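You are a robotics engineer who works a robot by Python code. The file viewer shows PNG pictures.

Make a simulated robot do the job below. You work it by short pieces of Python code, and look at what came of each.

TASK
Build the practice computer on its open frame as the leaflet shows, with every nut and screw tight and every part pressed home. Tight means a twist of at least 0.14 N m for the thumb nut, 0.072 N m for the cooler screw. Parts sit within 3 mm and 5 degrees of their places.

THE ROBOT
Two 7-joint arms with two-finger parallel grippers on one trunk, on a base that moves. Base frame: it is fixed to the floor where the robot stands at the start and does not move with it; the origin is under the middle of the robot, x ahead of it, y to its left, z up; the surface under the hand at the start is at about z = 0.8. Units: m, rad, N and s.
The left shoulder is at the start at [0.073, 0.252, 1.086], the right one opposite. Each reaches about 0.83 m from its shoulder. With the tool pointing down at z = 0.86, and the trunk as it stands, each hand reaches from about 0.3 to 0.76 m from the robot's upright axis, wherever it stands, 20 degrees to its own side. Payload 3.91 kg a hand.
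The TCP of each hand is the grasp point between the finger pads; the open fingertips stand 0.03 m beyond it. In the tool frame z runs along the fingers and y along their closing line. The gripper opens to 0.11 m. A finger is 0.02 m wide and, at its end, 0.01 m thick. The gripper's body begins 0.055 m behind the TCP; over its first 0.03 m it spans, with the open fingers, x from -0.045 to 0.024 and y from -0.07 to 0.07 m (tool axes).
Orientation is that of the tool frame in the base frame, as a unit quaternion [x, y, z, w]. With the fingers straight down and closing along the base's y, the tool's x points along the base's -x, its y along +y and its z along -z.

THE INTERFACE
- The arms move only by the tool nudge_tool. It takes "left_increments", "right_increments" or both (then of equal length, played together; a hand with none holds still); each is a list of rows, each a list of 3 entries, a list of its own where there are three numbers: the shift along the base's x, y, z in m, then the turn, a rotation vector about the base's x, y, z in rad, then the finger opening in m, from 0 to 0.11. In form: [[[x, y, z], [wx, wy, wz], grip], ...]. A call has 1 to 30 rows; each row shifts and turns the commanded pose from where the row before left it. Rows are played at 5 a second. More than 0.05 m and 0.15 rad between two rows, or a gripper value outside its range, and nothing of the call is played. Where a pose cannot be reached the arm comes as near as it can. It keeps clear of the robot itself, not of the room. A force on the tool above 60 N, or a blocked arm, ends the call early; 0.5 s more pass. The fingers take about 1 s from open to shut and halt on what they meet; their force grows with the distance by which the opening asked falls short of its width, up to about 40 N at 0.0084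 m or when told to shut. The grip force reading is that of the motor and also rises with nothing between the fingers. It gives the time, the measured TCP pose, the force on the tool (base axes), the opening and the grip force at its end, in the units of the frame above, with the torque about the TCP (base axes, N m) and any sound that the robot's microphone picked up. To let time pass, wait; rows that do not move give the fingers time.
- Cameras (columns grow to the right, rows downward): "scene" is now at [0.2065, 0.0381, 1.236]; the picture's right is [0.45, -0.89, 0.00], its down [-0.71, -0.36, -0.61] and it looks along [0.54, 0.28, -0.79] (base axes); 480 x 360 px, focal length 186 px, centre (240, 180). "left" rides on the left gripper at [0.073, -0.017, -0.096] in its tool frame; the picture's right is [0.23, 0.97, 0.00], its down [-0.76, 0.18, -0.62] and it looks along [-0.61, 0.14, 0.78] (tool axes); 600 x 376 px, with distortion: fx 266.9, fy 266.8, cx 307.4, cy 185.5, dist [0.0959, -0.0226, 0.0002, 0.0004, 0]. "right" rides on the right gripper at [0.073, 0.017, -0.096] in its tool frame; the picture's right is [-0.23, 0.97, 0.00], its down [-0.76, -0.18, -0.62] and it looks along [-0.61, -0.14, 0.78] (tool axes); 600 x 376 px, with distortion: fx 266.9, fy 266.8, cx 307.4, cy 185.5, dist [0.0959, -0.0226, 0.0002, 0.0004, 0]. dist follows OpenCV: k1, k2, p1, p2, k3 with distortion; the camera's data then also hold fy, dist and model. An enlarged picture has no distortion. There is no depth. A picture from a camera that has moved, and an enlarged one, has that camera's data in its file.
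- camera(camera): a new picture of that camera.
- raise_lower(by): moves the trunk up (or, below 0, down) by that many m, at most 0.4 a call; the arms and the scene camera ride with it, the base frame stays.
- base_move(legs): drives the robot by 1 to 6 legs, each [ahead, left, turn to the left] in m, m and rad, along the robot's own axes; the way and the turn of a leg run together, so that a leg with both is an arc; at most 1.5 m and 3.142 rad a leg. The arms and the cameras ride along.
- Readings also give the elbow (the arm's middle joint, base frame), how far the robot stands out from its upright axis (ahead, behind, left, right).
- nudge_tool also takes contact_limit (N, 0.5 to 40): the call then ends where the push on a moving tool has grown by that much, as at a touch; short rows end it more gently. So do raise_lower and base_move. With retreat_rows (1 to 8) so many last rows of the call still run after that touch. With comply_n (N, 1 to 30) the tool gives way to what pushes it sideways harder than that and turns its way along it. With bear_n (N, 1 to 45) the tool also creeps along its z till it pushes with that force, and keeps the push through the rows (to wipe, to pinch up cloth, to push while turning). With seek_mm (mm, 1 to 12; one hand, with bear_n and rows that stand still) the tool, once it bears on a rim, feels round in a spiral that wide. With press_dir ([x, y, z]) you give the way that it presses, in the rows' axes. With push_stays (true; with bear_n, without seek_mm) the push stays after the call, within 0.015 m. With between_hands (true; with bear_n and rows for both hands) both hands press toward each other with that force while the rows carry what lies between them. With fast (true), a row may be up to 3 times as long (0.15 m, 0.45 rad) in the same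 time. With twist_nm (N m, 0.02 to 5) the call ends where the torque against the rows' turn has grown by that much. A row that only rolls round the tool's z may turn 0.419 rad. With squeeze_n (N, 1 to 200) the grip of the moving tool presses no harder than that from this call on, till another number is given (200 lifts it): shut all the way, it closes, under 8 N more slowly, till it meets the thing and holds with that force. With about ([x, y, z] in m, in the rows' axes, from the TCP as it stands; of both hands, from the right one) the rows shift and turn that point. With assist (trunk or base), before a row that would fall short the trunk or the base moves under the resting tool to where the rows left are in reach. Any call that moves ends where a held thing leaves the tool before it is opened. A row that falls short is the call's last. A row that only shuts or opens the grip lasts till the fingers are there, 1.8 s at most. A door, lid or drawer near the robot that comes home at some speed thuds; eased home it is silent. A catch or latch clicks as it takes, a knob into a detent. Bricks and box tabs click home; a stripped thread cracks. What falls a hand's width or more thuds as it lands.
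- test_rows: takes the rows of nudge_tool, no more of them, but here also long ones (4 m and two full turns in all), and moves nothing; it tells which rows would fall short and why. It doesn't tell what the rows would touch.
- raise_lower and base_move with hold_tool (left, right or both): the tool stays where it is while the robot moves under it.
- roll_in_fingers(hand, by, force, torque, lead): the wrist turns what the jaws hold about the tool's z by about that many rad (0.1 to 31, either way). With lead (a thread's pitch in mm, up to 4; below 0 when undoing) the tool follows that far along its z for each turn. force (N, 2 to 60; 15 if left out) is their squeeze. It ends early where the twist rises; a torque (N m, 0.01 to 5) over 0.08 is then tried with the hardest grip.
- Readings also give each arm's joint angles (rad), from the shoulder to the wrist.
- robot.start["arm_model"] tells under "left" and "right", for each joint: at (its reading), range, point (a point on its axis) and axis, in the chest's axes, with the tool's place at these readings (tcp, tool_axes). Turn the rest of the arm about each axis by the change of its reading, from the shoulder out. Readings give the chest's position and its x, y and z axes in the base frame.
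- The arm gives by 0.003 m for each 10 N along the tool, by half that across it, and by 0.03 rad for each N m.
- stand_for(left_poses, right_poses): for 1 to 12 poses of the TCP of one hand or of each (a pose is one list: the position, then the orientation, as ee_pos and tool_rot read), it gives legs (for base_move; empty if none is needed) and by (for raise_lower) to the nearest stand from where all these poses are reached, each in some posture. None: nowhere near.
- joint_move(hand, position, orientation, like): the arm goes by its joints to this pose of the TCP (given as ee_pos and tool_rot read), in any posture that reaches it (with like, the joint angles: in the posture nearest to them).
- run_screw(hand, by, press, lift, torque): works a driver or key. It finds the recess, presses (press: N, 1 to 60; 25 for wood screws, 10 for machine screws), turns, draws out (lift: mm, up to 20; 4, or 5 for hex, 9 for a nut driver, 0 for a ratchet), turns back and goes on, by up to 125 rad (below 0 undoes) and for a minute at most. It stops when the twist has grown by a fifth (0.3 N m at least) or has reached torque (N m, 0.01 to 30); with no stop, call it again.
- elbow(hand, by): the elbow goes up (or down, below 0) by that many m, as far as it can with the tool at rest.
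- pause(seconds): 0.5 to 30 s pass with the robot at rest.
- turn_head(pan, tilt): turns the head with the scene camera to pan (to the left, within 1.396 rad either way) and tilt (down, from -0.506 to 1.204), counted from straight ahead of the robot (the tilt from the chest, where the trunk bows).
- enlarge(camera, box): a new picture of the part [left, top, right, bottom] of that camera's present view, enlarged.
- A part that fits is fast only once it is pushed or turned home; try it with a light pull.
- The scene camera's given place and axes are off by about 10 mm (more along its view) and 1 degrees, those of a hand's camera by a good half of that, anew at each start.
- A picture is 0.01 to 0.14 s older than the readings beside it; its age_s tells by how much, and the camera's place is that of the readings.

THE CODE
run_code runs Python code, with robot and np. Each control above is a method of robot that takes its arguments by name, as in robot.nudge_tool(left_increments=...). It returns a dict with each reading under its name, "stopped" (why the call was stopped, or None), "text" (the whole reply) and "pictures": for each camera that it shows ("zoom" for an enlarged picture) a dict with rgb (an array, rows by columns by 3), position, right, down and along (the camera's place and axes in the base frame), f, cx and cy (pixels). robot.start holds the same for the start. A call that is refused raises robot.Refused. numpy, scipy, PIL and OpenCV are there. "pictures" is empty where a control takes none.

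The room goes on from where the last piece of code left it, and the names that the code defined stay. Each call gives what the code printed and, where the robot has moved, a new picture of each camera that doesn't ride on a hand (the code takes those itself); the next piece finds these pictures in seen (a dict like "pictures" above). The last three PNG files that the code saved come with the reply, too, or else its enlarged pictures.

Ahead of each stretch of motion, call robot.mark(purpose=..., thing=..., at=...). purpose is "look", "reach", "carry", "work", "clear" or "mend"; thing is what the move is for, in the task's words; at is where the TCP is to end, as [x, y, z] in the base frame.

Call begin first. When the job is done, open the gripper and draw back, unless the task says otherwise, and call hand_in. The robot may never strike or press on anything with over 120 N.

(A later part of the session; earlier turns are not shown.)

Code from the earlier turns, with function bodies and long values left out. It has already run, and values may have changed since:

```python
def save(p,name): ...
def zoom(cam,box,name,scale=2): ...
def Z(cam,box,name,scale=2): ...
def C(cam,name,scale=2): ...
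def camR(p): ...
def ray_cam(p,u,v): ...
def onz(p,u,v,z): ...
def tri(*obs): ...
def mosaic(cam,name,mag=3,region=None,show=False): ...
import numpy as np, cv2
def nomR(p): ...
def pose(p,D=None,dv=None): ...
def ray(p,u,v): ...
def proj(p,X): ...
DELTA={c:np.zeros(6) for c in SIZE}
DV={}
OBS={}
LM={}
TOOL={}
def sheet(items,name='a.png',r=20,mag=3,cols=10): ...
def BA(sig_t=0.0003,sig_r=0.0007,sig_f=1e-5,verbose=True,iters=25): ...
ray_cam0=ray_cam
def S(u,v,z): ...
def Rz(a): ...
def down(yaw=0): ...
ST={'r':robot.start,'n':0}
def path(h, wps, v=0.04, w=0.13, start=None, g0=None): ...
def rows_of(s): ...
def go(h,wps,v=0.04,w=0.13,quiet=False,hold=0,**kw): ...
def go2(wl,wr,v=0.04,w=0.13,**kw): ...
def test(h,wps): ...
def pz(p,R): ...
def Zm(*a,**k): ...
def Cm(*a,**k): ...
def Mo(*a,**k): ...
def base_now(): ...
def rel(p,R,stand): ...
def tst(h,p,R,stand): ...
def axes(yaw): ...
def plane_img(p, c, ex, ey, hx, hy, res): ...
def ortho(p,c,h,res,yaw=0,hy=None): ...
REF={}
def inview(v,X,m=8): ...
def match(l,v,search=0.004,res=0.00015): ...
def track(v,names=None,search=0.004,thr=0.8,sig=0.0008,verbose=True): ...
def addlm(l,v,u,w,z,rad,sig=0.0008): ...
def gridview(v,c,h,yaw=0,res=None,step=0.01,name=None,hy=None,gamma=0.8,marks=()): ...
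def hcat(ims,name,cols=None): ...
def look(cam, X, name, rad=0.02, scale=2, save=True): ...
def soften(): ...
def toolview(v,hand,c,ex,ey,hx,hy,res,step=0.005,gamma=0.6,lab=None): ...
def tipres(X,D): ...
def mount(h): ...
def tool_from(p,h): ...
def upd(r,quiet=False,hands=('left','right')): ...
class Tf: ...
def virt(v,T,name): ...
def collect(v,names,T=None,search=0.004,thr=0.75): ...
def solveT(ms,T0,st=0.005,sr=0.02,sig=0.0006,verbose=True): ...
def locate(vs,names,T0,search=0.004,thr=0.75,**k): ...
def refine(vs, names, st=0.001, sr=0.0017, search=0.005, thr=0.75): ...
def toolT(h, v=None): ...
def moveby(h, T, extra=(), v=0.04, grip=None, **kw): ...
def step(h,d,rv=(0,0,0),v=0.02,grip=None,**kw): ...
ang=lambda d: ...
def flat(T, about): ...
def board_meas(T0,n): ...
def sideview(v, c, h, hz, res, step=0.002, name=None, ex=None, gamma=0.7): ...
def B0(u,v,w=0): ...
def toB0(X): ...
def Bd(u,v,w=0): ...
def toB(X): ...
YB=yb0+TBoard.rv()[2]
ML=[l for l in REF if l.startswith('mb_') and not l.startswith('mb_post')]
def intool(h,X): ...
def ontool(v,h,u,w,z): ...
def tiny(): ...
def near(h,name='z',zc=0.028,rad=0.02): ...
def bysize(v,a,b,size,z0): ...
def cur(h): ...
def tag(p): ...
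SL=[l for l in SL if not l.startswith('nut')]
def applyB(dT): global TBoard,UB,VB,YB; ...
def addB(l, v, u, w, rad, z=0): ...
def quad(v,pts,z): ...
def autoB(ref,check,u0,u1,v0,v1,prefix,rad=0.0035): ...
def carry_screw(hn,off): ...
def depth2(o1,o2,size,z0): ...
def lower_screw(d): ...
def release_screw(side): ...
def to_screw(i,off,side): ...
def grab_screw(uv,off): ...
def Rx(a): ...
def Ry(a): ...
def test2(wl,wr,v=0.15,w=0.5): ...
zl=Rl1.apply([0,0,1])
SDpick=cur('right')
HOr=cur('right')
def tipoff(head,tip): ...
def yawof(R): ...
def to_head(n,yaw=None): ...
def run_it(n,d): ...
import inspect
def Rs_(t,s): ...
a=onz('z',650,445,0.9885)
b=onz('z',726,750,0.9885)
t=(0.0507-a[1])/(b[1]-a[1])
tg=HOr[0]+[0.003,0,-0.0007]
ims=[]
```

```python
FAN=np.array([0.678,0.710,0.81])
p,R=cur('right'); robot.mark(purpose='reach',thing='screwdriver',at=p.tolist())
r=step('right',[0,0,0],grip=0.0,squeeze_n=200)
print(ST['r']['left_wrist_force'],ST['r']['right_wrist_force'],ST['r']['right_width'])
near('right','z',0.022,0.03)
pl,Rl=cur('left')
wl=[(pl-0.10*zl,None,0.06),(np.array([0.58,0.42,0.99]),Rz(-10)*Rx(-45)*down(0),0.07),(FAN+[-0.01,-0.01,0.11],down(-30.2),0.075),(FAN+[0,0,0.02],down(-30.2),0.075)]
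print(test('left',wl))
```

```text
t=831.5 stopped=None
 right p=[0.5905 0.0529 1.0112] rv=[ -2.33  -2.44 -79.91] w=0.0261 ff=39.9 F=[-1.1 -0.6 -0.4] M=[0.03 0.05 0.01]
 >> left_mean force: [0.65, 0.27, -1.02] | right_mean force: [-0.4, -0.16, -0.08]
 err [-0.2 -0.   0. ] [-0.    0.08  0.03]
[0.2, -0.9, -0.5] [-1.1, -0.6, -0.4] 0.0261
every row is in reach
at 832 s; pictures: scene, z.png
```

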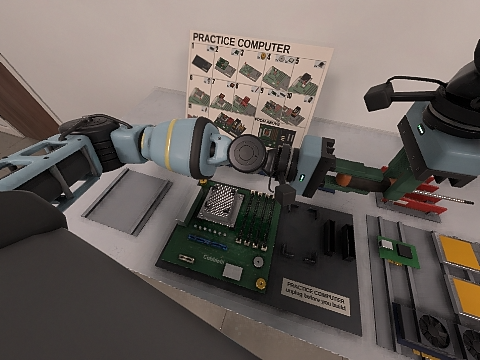

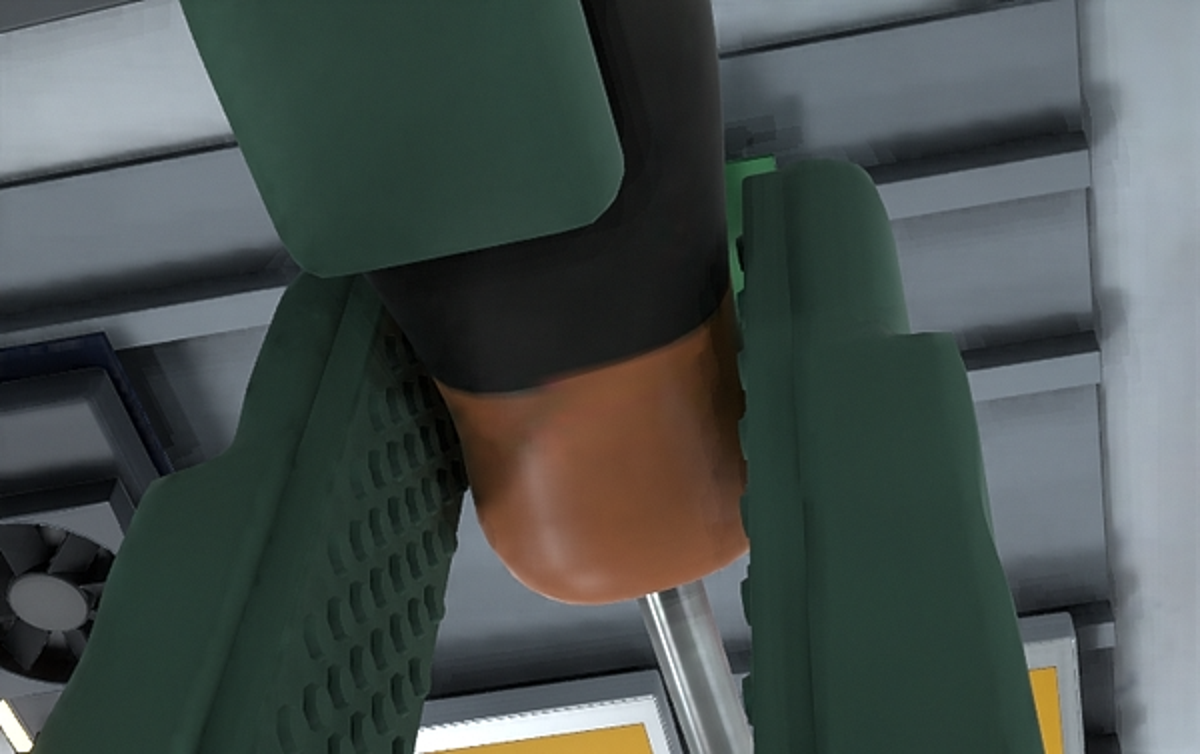

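```python
pl,Rl=cur('left')
robot.mark(purpose='clear',thing='screwdriver',at=(pl-0.10*zl).tolist())
go('left',[(pl-0.001*zl,None,0.05,0.0005),(pl-0.10*zl,None,0.06,0.03)])
pr,Rr=cur('right')
wl=[(np.array([0.58,0.42,0.99]),Rz(-10)*Rx(-45)*down(0),0.07),(FAN+[-0.01,-0.01,0.11],down(-30.2),0.075)]
wr=[(SDpick[0]+[-0.02,0.005,0.10],down(5),None),(SDpick[0]+[0,0,0.015],SDpick[1],None,0.025)]
print(test2(wl,wr))
robot.mark(purpose='carry',thing='screwdriver',at=(SDpick[0]+[0,0,0.015]).tolist())
go2(wl,wr)
look('scene',SDpick[0],'zs',0.09); near('right','z',0.022,0.06); look('left',FAN,'zl_',0.045)
```

```text
t=833.7 stopped=None
 left p=[0.5655 0.2024 0.9902] rv=[-89.65  -7.69   7.87] w=0.0595 ff=0.2 F=[-0.2  0.5  0. ] M=[-0.01  0.02 -0.02]
 err [ 1.5 -1.2  2.2] [ 0.22  0.   -0.13]
every row is in reach
t=837.3 stopped=None
 left p=[0.6662 0.7006 0.9202] rv=[ -0.15   0.18 -30.1 ] w=0.0746 ff=0.1 F=[ 0.1 -0.2  0.2] M=[ 0.01 -0.01  0.01]
 right p=[0.7767 0.0284 0.8484] rv=[ 0.63 -0.38  7.1 ] w=0.0261 ff=40.2 F=[-1.5  0.2 -1. ] M=[ 0.01  0.   -0.06]
 err left [-1.8  0.6  0.2] [-0.09  0.21  0.1 ]
 err right [ 1.   1.  -0.1] [ 0.24 -0.1  -0.01]
at 837 s; pictures: scene, zs.png, z.png, zl_.png
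```

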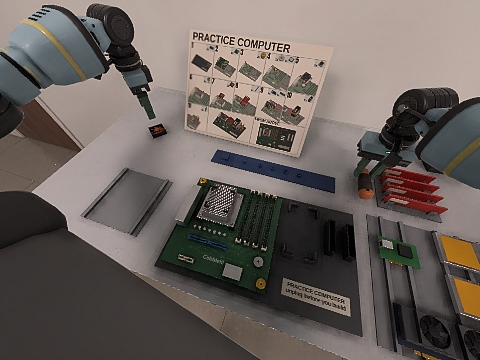

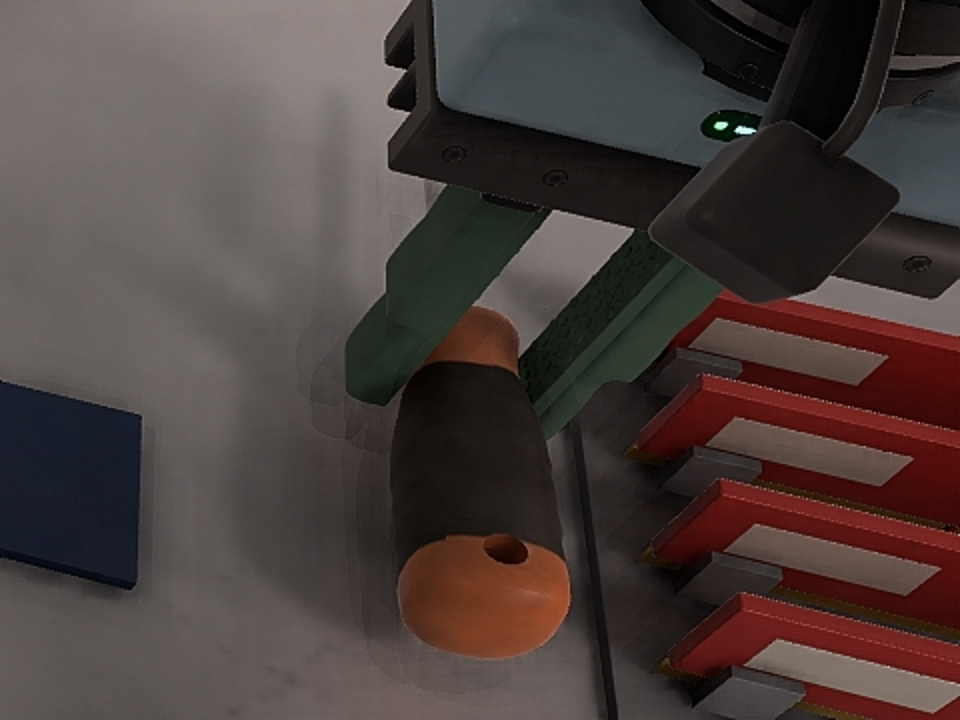

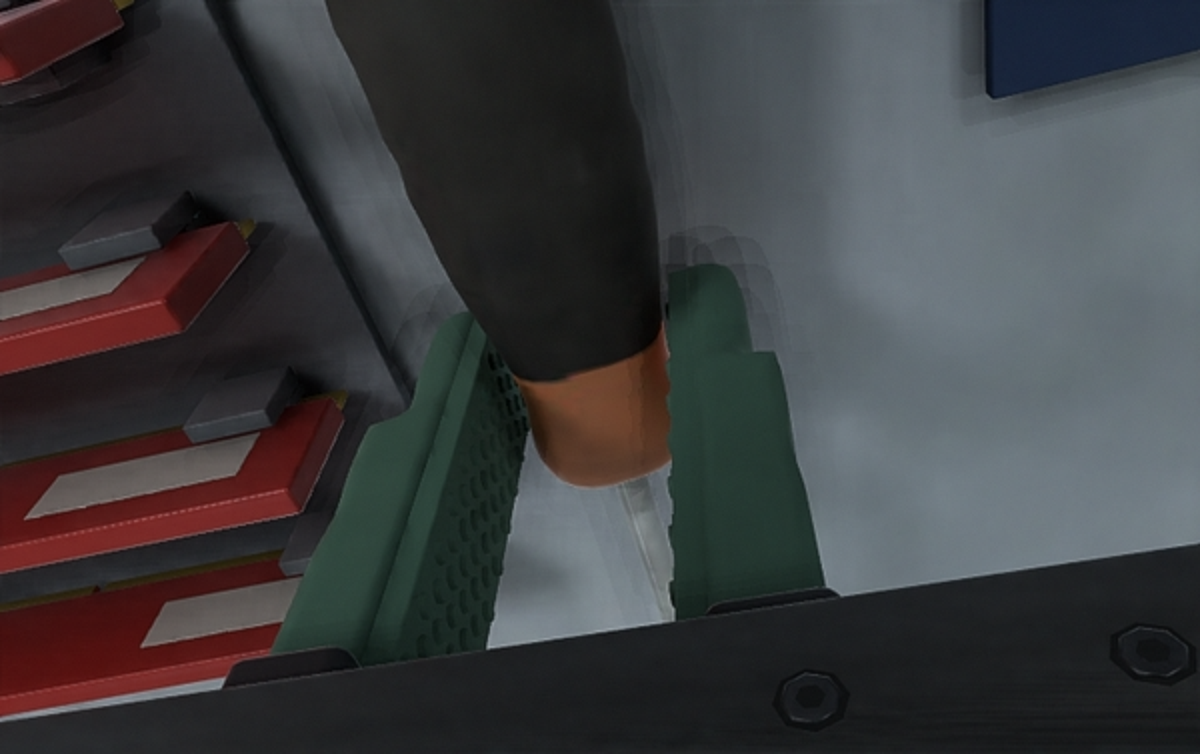

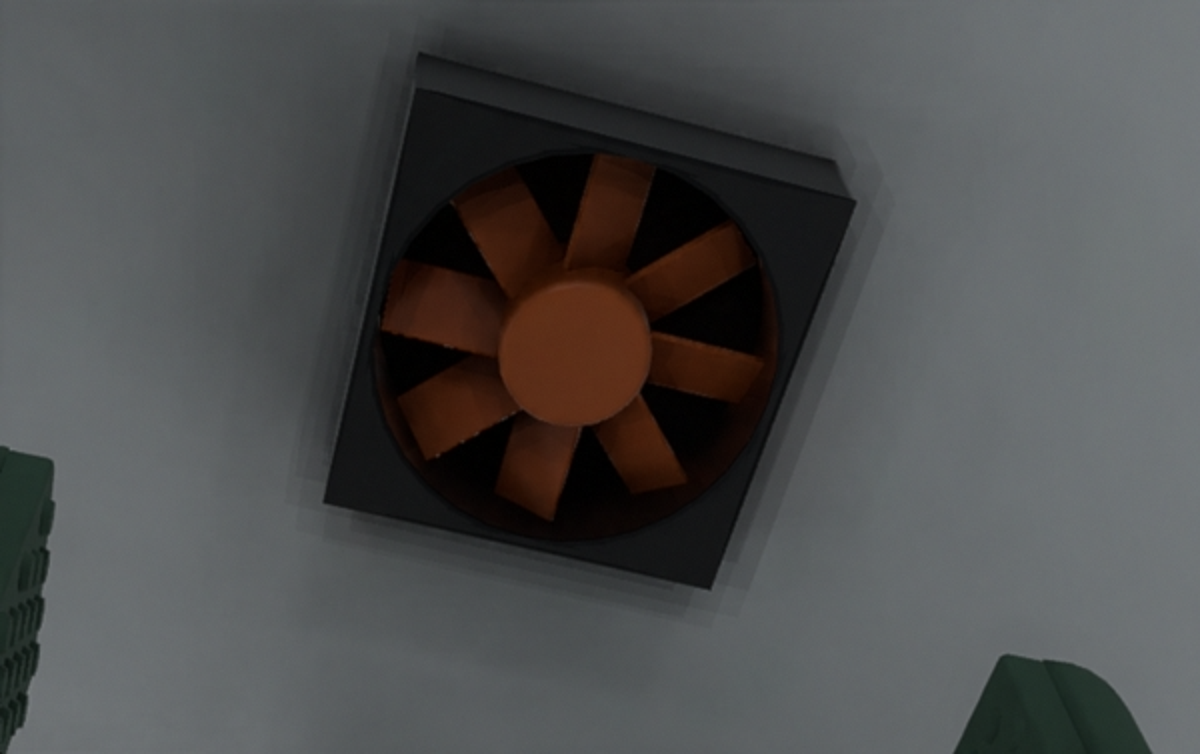

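```python
robot.mark(purpose='carry',thing='screwdriver',at=SDpick[0].tolist())
step('right',[0,0,-0.019],v=0.003,contact_limit=3)
P=[(416,89),(856,201),(711,589),(324,502)]
for z in [0.808,0.81,0.812]:
    X=np.array([onz('zl_',*q,z) for q in P]); 
    print(z,X.mean(0),[round(np.linalg.norm(X[i]-X[(i+1)%4])*1000,2) for i in range(4)],[round(np.degrees(np.arctan2(*(X[(i+1)%4]-X[i])[[1,0]])),2) for i in range(4)])
    for q,x in [((419,53),X[0]),((834,160),X[1])]:
        print([ (zz,round(np.linalg.norm((onz('zl_',*q,zz)-x)[:2])*1000,2)) for zz in [0.796,0.798,0.8,0.802]])
```

```text
t=839.4 stopped=stopped in row 7 (right hand): the force on the tool changed by as much as was asked; the commanded pose now lies on the row's line, as far along as the tool got
 right p=[0.776  0.0285 0.8346] rv=[ 0.52 -0.31  6.99] w=0.0261 ff=39.7 F=[ 0.   1.  -0.3] M=[ 0.    0.05 -0.04]
 >> stopped in row 7 (right hand): the force on the tool changed by as much as was asked; the commanded pose now lies on the row's line, as far along as the tool got
 err [-0.7  0.1  5.3] [-0.11  0.06 -0.11]
Traceback (most recent call last):
  File "code145", line 5, in <module>
    X=np.array([onz('zl_',*q,z) for q in P]);
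                ~~~^^^^^^^^^^^^
  File "code6", line 30, in onz
    o,d=ray(p,u,v); return o+d*(z-o[2])/d[2]
        ~~~^^^^^^^
TypeError: list indices must be integers or slices, not str
at 839 s; pictures: scene
```

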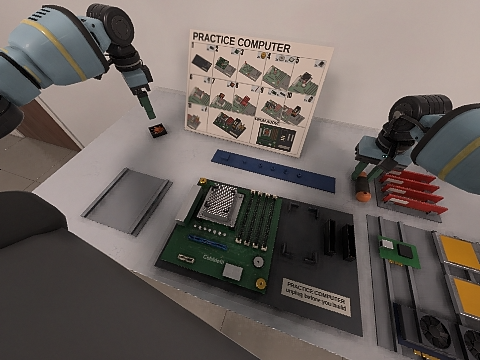

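```python
import gc
c=[o for o in gc.get_objects() if isinstance(o,dict) and ('S0' in o or 'zl_' in o or 'mL0' in o)]
print(len(c),[ (list(o.keys())[:12],len(o)) for o in c])
print(type(ML),len(ML),type(SL),len(SL))
e=ML[0] if isinstance(ML,list) else list(ML.items())[0]
print(e)
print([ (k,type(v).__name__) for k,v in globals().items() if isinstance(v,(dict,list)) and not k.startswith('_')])
import os; print(os.getcwd(),sorted(os.listdir('.'))[:300])
```

```text
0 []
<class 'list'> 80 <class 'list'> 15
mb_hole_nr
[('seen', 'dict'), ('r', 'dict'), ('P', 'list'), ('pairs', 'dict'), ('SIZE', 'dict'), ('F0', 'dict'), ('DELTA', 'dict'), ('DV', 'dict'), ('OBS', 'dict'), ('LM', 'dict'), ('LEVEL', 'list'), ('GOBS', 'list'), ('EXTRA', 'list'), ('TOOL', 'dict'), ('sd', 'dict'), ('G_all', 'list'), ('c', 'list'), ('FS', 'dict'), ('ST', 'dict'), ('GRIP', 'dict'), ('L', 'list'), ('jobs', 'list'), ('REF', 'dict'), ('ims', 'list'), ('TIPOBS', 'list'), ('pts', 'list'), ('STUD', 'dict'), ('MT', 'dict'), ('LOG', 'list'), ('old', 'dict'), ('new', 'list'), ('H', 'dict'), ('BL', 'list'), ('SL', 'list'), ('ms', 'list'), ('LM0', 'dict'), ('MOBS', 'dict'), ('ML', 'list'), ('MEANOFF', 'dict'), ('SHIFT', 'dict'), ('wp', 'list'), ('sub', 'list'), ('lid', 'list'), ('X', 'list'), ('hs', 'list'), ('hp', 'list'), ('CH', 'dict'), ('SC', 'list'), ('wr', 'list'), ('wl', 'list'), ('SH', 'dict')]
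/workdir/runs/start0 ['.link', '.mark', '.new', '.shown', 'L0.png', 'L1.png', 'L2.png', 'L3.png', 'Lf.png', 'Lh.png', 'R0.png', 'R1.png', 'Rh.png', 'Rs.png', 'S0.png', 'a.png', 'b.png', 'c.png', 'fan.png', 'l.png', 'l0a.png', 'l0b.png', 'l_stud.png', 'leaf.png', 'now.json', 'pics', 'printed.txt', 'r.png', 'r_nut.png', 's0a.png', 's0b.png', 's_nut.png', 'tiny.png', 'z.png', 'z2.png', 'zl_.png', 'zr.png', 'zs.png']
at 839 s; pictures: none, as the robot has not moved
```

```python
P={}
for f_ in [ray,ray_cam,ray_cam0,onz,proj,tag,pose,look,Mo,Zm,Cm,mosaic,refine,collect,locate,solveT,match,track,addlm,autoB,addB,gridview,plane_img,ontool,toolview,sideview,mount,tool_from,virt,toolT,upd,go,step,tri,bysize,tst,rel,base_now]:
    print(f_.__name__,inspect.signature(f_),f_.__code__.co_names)
print(list(REF.items())[:3]); print(list(LM.items())[:3]); print(list(OBS.items())[:1]); print(DELTA, list(DV.keys())[:40], list(TOOL.keys())[:10])
```

```text
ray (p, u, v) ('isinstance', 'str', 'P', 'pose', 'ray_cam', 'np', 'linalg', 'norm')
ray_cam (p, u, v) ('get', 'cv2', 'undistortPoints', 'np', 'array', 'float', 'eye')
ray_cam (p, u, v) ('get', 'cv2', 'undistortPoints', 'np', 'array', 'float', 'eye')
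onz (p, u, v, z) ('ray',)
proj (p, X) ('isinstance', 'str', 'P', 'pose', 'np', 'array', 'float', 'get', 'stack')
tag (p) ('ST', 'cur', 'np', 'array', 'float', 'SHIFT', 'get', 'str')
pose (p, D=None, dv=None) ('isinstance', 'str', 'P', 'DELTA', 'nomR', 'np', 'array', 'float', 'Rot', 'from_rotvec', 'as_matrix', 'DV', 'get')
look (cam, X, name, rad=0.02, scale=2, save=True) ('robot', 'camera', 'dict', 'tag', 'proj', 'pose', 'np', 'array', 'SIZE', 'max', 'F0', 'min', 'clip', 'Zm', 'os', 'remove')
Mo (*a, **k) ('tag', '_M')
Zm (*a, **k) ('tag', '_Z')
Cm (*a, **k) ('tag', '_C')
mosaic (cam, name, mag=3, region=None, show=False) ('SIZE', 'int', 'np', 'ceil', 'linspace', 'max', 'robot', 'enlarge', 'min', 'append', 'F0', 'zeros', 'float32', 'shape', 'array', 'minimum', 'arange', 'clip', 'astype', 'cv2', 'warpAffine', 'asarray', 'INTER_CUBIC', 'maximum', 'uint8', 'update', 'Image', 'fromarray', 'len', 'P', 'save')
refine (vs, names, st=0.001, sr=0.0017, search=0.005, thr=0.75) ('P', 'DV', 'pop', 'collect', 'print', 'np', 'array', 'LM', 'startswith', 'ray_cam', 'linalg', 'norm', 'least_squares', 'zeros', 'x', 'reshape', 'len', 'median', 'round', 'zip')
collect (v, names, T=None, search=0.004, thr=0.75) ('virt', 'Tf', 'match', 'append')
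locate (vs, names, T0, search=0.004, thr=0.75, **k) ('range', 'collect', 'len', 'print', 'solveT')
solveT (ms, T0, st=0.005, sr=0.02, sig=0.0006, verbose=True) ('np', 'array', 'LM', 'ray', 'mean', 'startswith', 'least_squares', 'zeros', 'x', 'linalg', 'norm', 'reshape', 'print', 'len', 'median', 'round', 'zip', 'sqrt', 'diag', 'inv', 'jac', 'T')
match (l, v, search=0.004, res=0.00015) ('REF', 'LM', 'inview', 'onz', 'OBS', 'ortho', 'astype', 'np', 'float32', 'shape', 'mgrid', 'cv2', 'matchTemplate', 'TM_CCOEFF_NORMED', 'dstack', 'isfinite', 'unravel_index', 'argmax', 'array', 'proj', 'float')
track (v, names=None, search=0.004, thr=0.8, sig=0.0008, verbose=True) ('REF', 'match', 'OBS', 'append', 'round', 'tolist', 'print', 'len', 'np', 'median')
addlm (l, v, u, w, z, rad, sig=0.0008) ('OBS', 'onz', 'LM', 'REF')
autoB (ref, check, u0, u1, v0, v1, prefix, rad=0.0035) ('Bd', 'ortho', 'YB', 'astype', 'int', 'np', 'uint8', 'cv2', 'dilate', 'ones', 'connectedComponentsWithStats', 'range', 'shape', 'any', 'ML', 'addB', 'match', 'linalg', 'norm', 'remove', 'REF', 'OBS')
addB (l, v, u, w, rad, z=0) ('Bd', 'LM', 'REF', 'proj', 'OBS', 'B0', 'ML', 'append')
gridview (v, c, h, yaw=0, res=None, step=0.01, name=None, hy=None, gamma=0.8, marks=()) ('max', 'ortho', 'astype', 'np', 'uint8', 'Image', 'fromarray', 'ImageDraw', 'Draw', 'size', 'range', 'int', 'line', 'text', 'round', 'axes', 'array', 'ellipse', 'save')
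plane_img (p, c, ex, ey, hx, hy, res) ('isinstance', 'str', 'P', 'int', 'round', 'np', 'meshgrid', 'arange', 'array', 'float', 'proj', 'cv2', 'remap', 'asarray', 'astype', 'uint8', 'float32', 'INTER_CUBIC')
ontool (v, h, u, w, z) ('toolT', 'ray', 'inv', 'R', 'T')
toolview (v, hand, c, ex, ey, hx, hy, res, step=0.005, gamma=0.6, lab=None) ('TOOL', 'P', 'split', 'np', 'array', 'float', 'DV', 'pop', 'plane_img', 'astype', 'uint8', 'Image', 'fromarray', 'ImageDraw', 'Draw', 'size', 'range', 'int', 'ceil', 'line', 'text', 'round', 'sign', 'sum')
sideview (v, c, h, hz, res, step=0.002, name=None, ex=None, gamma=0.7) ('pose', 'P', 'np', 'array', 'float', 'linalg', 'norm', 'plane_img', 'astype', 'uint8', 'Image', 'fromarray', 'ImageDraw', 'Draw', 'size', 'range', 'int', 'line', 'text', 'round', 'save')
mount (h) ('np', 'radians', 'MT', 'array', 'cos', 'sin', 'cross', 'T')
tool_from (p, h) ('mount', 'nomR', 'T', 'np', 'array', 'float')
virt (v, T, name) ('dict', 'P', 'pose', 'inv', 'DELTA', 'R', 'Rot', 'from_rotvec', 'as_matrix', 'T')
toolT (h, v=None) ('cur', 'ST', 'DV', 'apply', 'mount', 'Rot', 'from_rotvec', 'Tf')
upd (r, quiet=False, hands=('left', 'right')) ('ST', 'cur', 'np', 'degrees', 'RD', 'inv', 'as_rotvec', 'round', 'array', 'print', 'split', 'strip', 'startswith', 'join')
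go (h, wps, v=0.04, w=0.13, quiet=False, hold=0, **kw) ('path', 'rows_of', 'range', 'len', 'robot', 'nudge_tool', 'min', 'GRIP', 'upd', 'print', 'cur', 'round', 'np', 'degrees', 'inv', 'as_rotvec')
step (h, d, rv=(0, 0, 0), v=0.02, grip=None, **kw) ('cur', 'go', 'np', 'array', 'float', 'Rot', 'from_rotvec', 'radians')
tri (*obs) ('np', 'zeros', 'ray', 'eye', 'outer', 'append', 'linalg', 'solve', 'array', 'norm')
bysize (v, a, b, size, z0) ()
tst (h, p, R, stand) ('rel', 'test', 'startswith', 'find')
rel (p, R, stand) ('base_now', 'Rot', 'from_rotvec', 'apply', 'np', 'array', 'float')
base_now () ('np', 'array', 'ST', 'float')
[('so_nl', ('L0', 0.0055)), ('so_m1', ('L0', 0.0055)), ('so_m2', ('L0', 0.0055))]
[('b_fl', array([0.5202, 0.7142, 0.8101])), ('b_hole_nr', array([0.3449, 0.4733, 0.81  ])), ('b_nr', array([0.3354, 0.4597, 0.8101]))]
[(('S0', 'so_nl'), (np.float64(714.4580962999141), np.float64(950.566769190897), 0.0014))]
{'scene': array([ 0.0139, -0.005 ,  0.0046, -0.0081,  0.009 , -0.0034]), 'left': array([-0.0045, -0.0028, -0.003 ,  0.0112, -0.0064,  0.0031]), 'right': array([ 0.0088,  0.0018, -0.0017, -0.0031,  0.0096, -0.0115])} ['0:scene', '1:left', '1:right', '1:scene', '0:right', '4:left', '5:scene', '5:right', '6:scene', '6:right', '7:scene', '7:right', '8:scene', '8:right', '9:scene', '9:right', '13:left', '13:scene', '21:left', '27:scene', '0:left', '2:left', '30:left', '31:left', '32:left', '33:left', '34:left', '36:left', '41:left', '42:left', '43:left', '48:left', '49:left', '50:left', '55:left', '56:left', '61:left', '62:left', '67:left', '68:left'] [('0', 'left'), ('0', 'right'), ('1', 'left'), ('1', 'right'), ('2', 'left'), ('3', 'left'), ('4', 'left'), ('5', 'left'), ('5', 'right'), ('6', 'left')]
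at 839 s; pictures: none, as the robot has not moved
```

```python
def poly(v,px,z,pr=True):
    Q=np.array([onz(v,*q,z) for q in px]); n=len(Q)
    if pr: print('z',z,'c',Q.mean(0).round(4),'len',[round(float(np.linalg.norm(Q[i]-Q[(i+1)%n]))*1000,2) for i in range(n)],'dir',[round(float(np.degrees(np.arctan2(*(Q[(i+1)%n]-Q[i])[[1,0]]))),2) for i in range(n)])
    return Q
look('left',FAN,'zf',0.045)
near('right','z',0.022,0.06)
```

```text
at 839 s; pictures: zf.png, z.png
```

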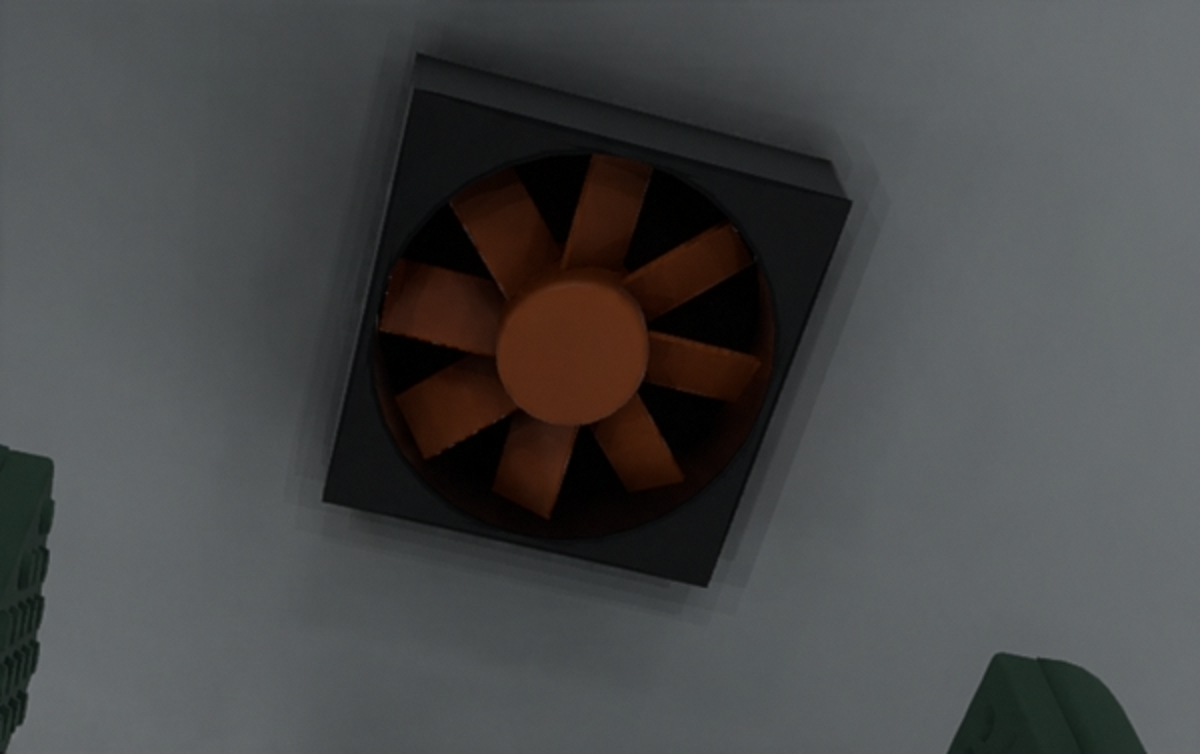

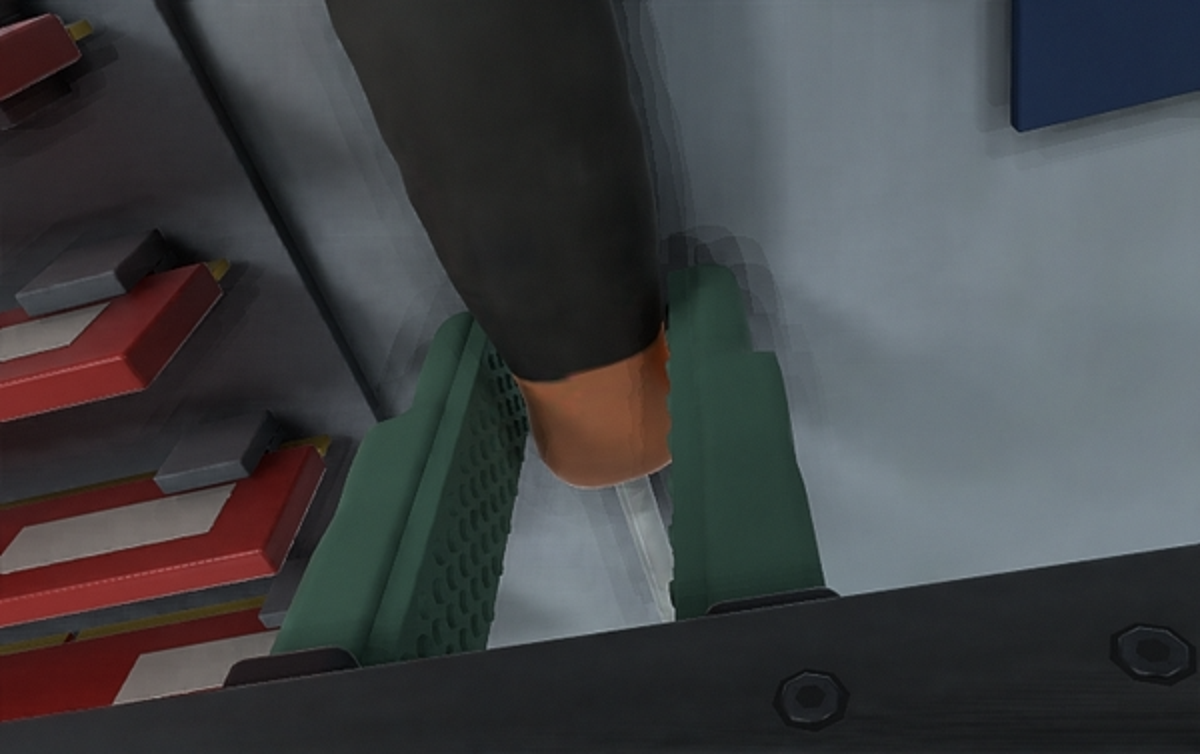

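```python
for z in [0.808,0.81,0.812]:
    Q=poly('zf',[(414,89),(852,201),(707,587),(323,501)],z)
    for q,x in [((417,53),Q[0]),((830,160),Q[1])]:
        print([ (zz,round(float(np.linalg.norm((onz('zf',*q,zz)-x)[:2]))*1000,2)) for zz in [0.796,0.798,0.8,0.802]])
Mo('scene','Se',4,region=(360,150,480,240),show=False); tiny()
gridview('Se',np.array([0.78,-0.09,0.835]),0.1,8,0.0002,0.01,'a')
```

```text
z 0.808 c [0.6765 0.707  0.808 ] len [50.71, 50.92, 50.66, 50.8] dir [59.02, -30.96, -121.12, 149.09]
[(0.796, 0.69), (0.798, 1.2), (0.8, 1.7), (0.802, 2.21)]
[(0.796, 1.09), (0.798, 1.81), (0.8, 2.54), (0.802, 3.27)]
z 0.81 c [0.6757 0.7071 0.81  ] len [50.22, 50.43, 50.18, 50.31] dir [59.02, -30.96, -121.12, 149.09]
[(0.796, 0.16), (0.798, 0.66), (0.8, 1.16), (0.802, 1.67)]
[(0.796, 0.32), (0.798, 1.03), (0.8, 1.76), (0.802, 2.49)]
z 0.812 c [0.6748 0.7072 0.812 ] len [49.74, 49.95, 49.69, 49.83] dir [59.02, -30.96, -121.12, 149.09]
[(0.796, 0.39), (0.798, 0.13), (0.8, 0.62), (0.802, 1.13)]
[(0.796, 0.49), (0.798, 0.27), (0.8, 0.98), (0.802, 1.71)]
at 839 s; pictures: tiny.png, a.png
```

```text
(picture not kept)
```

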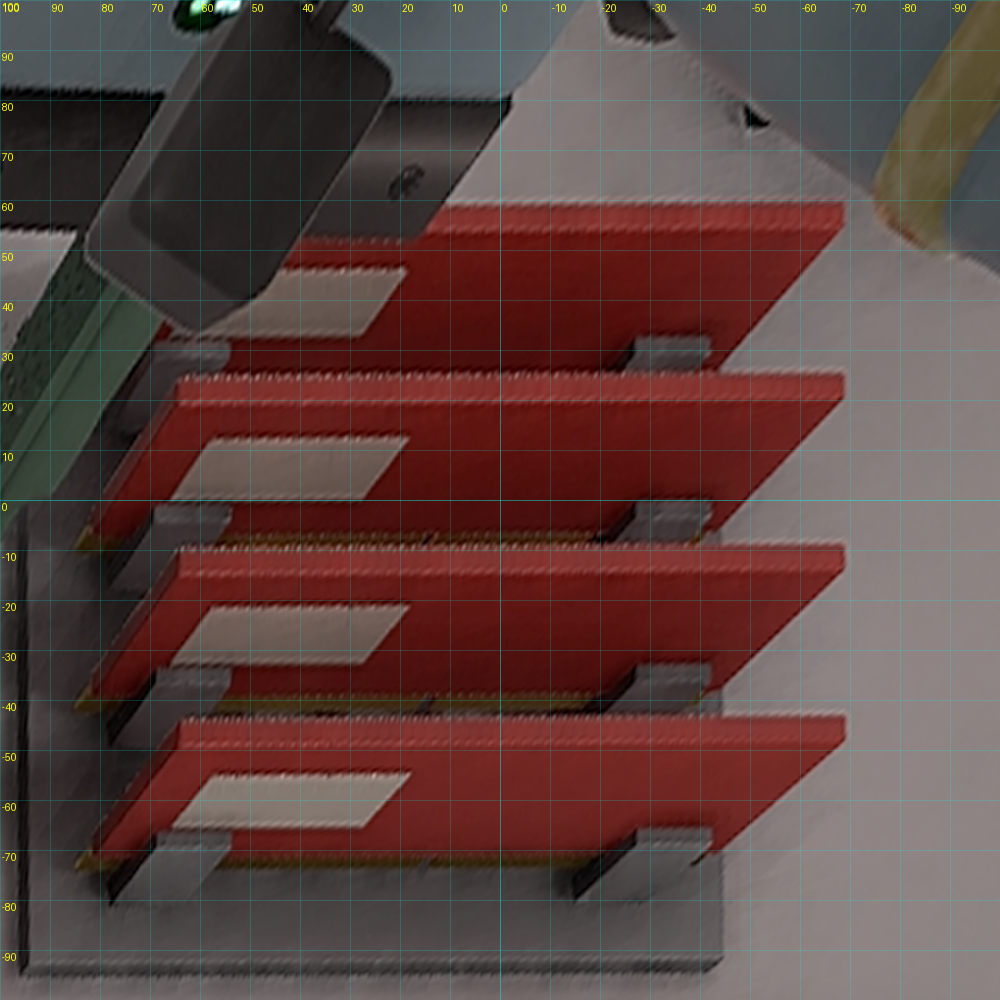

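```python
FAN=np.array([0.6749,0.7072,0.812])
UR,VR=axes(8)[0],axes(8)[1]; print(UR,VR)
RAM=[np.array([0.78,-0.09,0.835])+UR*u*1e-3+VR*(-2.3e-3) for u in (-46,-12,22,56)]
print(RAM)
for q in RAM: print(test('right',[(q+[0,0,0.1],down(-82),None),(q+[0,0,0.02],down(-82),None)])[:300])
print(robot.stand_for(right_poses=[list(q+[0,0,z])+list(down(-82).as_quat()) for q in (RAM[0],RAM[3]) for z in (0.02,0.08)]+[list(Bd(135,v_,w_))+list(down(YB).as_quat()) for v_ in (13,70) for w_ in (50,100)])['text'])
```

```text
[0.9903 0.1392 0.    ] [-0.1392  0.9903  0.    ]
[array([ 0.7348, -0.0987,  0.835 ]), array([ 0.7684, -0.0939,  0.835 ]), array([ 0.8021, -0.0892,  0.835 ]), array([ 0.8358, -0.0845,  0.835 ])]
every row is in reach
every row is in reach
every row is in reach
right hand would fall short: row 2, 3 (row 2: the arm is stretched; short by 0.054 m and 0.506 rad; the last pose is in reach with the trunk moved by -0.15 m; with assist the robot looks for a place from which the rows are in reach)
legs: [[0.15, 0.0, 0.0]]
by: 0.0
at 839 s; pictures: scene
```

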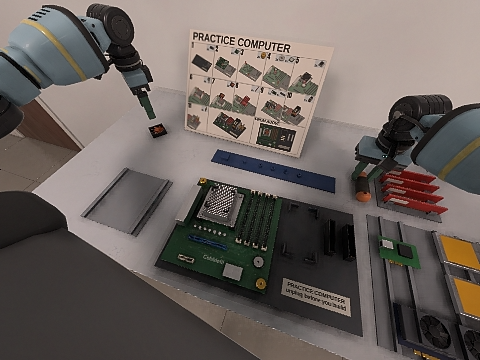

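```python
pr,Rr=cur('right')
robot.mark(purpose='clear',thing='screwdriver',at=(pr+[0,0,0.07]).tolist())
go('right',[(pr+[0,0,0.0002],None,0.04,0.0001),(pr+[0,0,0.05],None,0.04,0.025)],quiet=True)
gF=np.array([FAN[0],FAN[1],0.8335])
robot.mark(purpose='reach',thing='fan',at=gF.tolist())
wl=[(gF+[0,0,0.03],down(-31),0.07,0.02),(gF+[0,0,0.012],down(-31),0.066,0.006)]
wr=[(pr+[-0.005,-0.02,0.09],down(-10),0.035),(RAM[0]+[0,0,0.11],down(-82),0.02)]
go2(wl,wr)
near('left','z',0.03,0.04); look('scene',SDpick[0],'zs',0.09)
```

```text
t=844.3 stopped=None
 left p=[0.6747 0.7076 0.8458] rv=[ -0.14   0.08 -30.81] w=0.0658 ff=0.1 F=[-0.1 -0.5  0.4] M=[ 0.   -0.04 -0.01]
 right p=[ 0.7356 -0.0988  0.9458] rv=[ -0.11   0.07 -81.94] w=0.0204 ff=0.0 F=[ 0.2  0.7 -0.1] M=[ 0.03 -0.01 -0.03]
 err left [-0.2  0.4  0.3] [-0.11  0.11  0.19]
 err right [ 0.8 -0.1  0.8] [-0.03  0.12  0.06]
at 844 s; pictures: scene, z.png, zs.png
```

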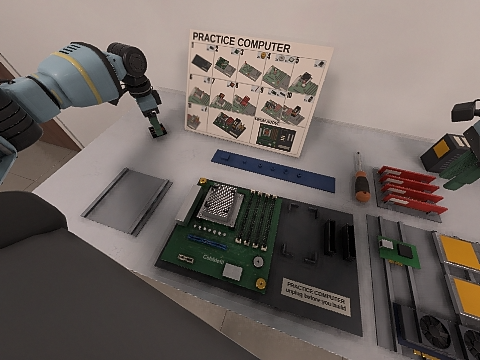

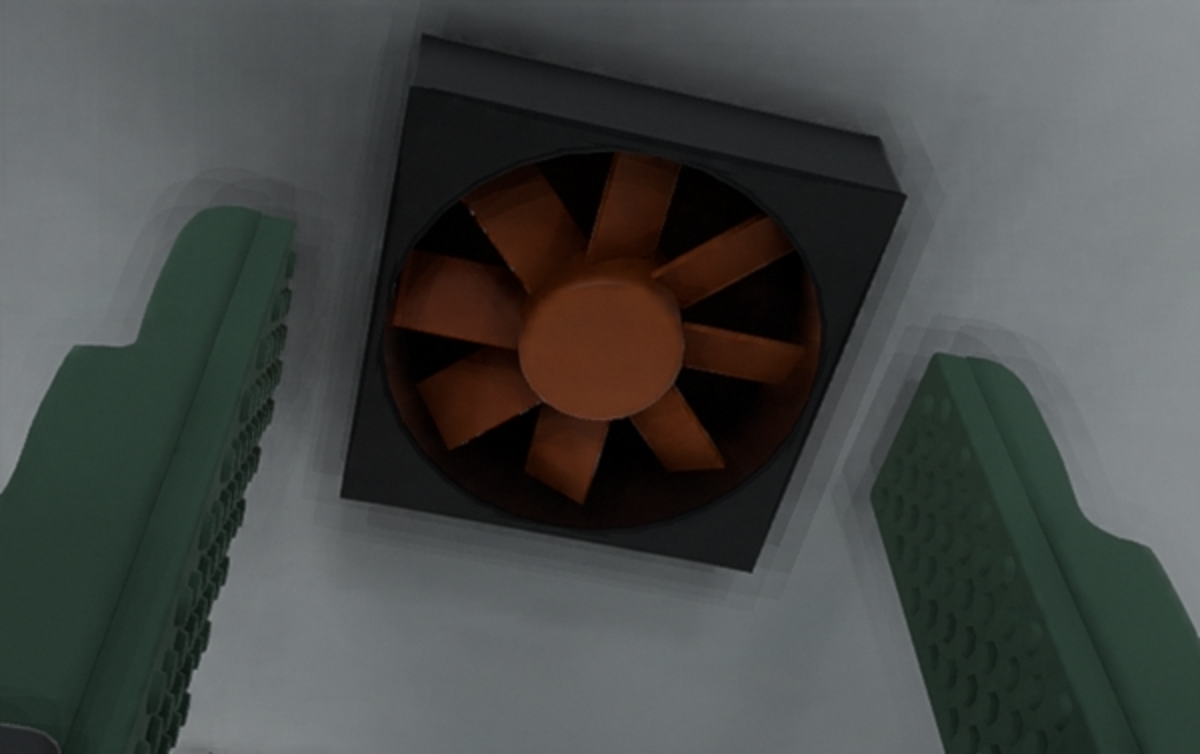

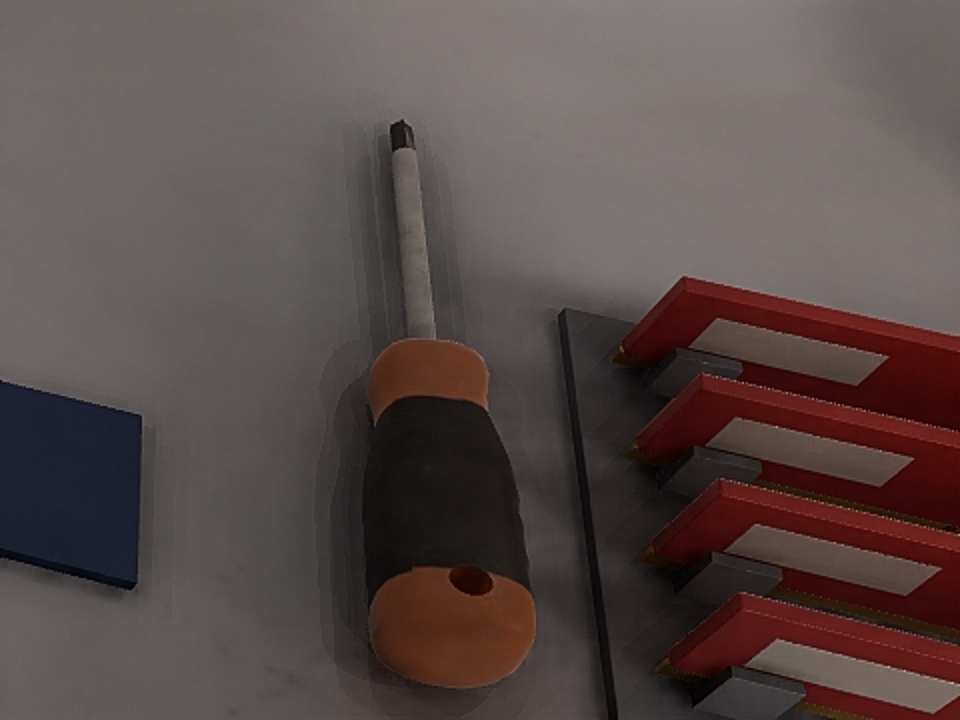

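```python
for z in [0.811,0.8125]:
    Q=poly('z',[(411,86),(907,196),(752,573),(341,497)],z)
    print(intool('left',Q.mean(0)))
Mo('scene','Sf',4,region=(140,140,480,360),show=False)
Mo('right','Rf',3,show=False); tiny()
save(P['Rf']['rgb'],'a.png') if False else None
from PIL import Image
Image.fromarray(P['Rf']['rgb']).save('a.png')
gridview('Sf',Bd(110,60,8),0.13,YB,0.0002,0.01,'b')
```

```text
z 0.811 c [0.6758 0.7072 0.811 ] len [50.3, 50.63, 50.33, 50.42] dir [59.14, -30.84, -121.1, 149.13]
[-1.1976  0.3598 34.7638]
z 0.8125 c [0.6749 0.7074 0.8125] len [49.73, 50.05, 49.76, 49.85] dir [59.14, -30.84, -121.1, 149.13]
[-0.3176  0.1008 33.2651]
at 844 s; pictures: tiny.png, a.png, b.png
```

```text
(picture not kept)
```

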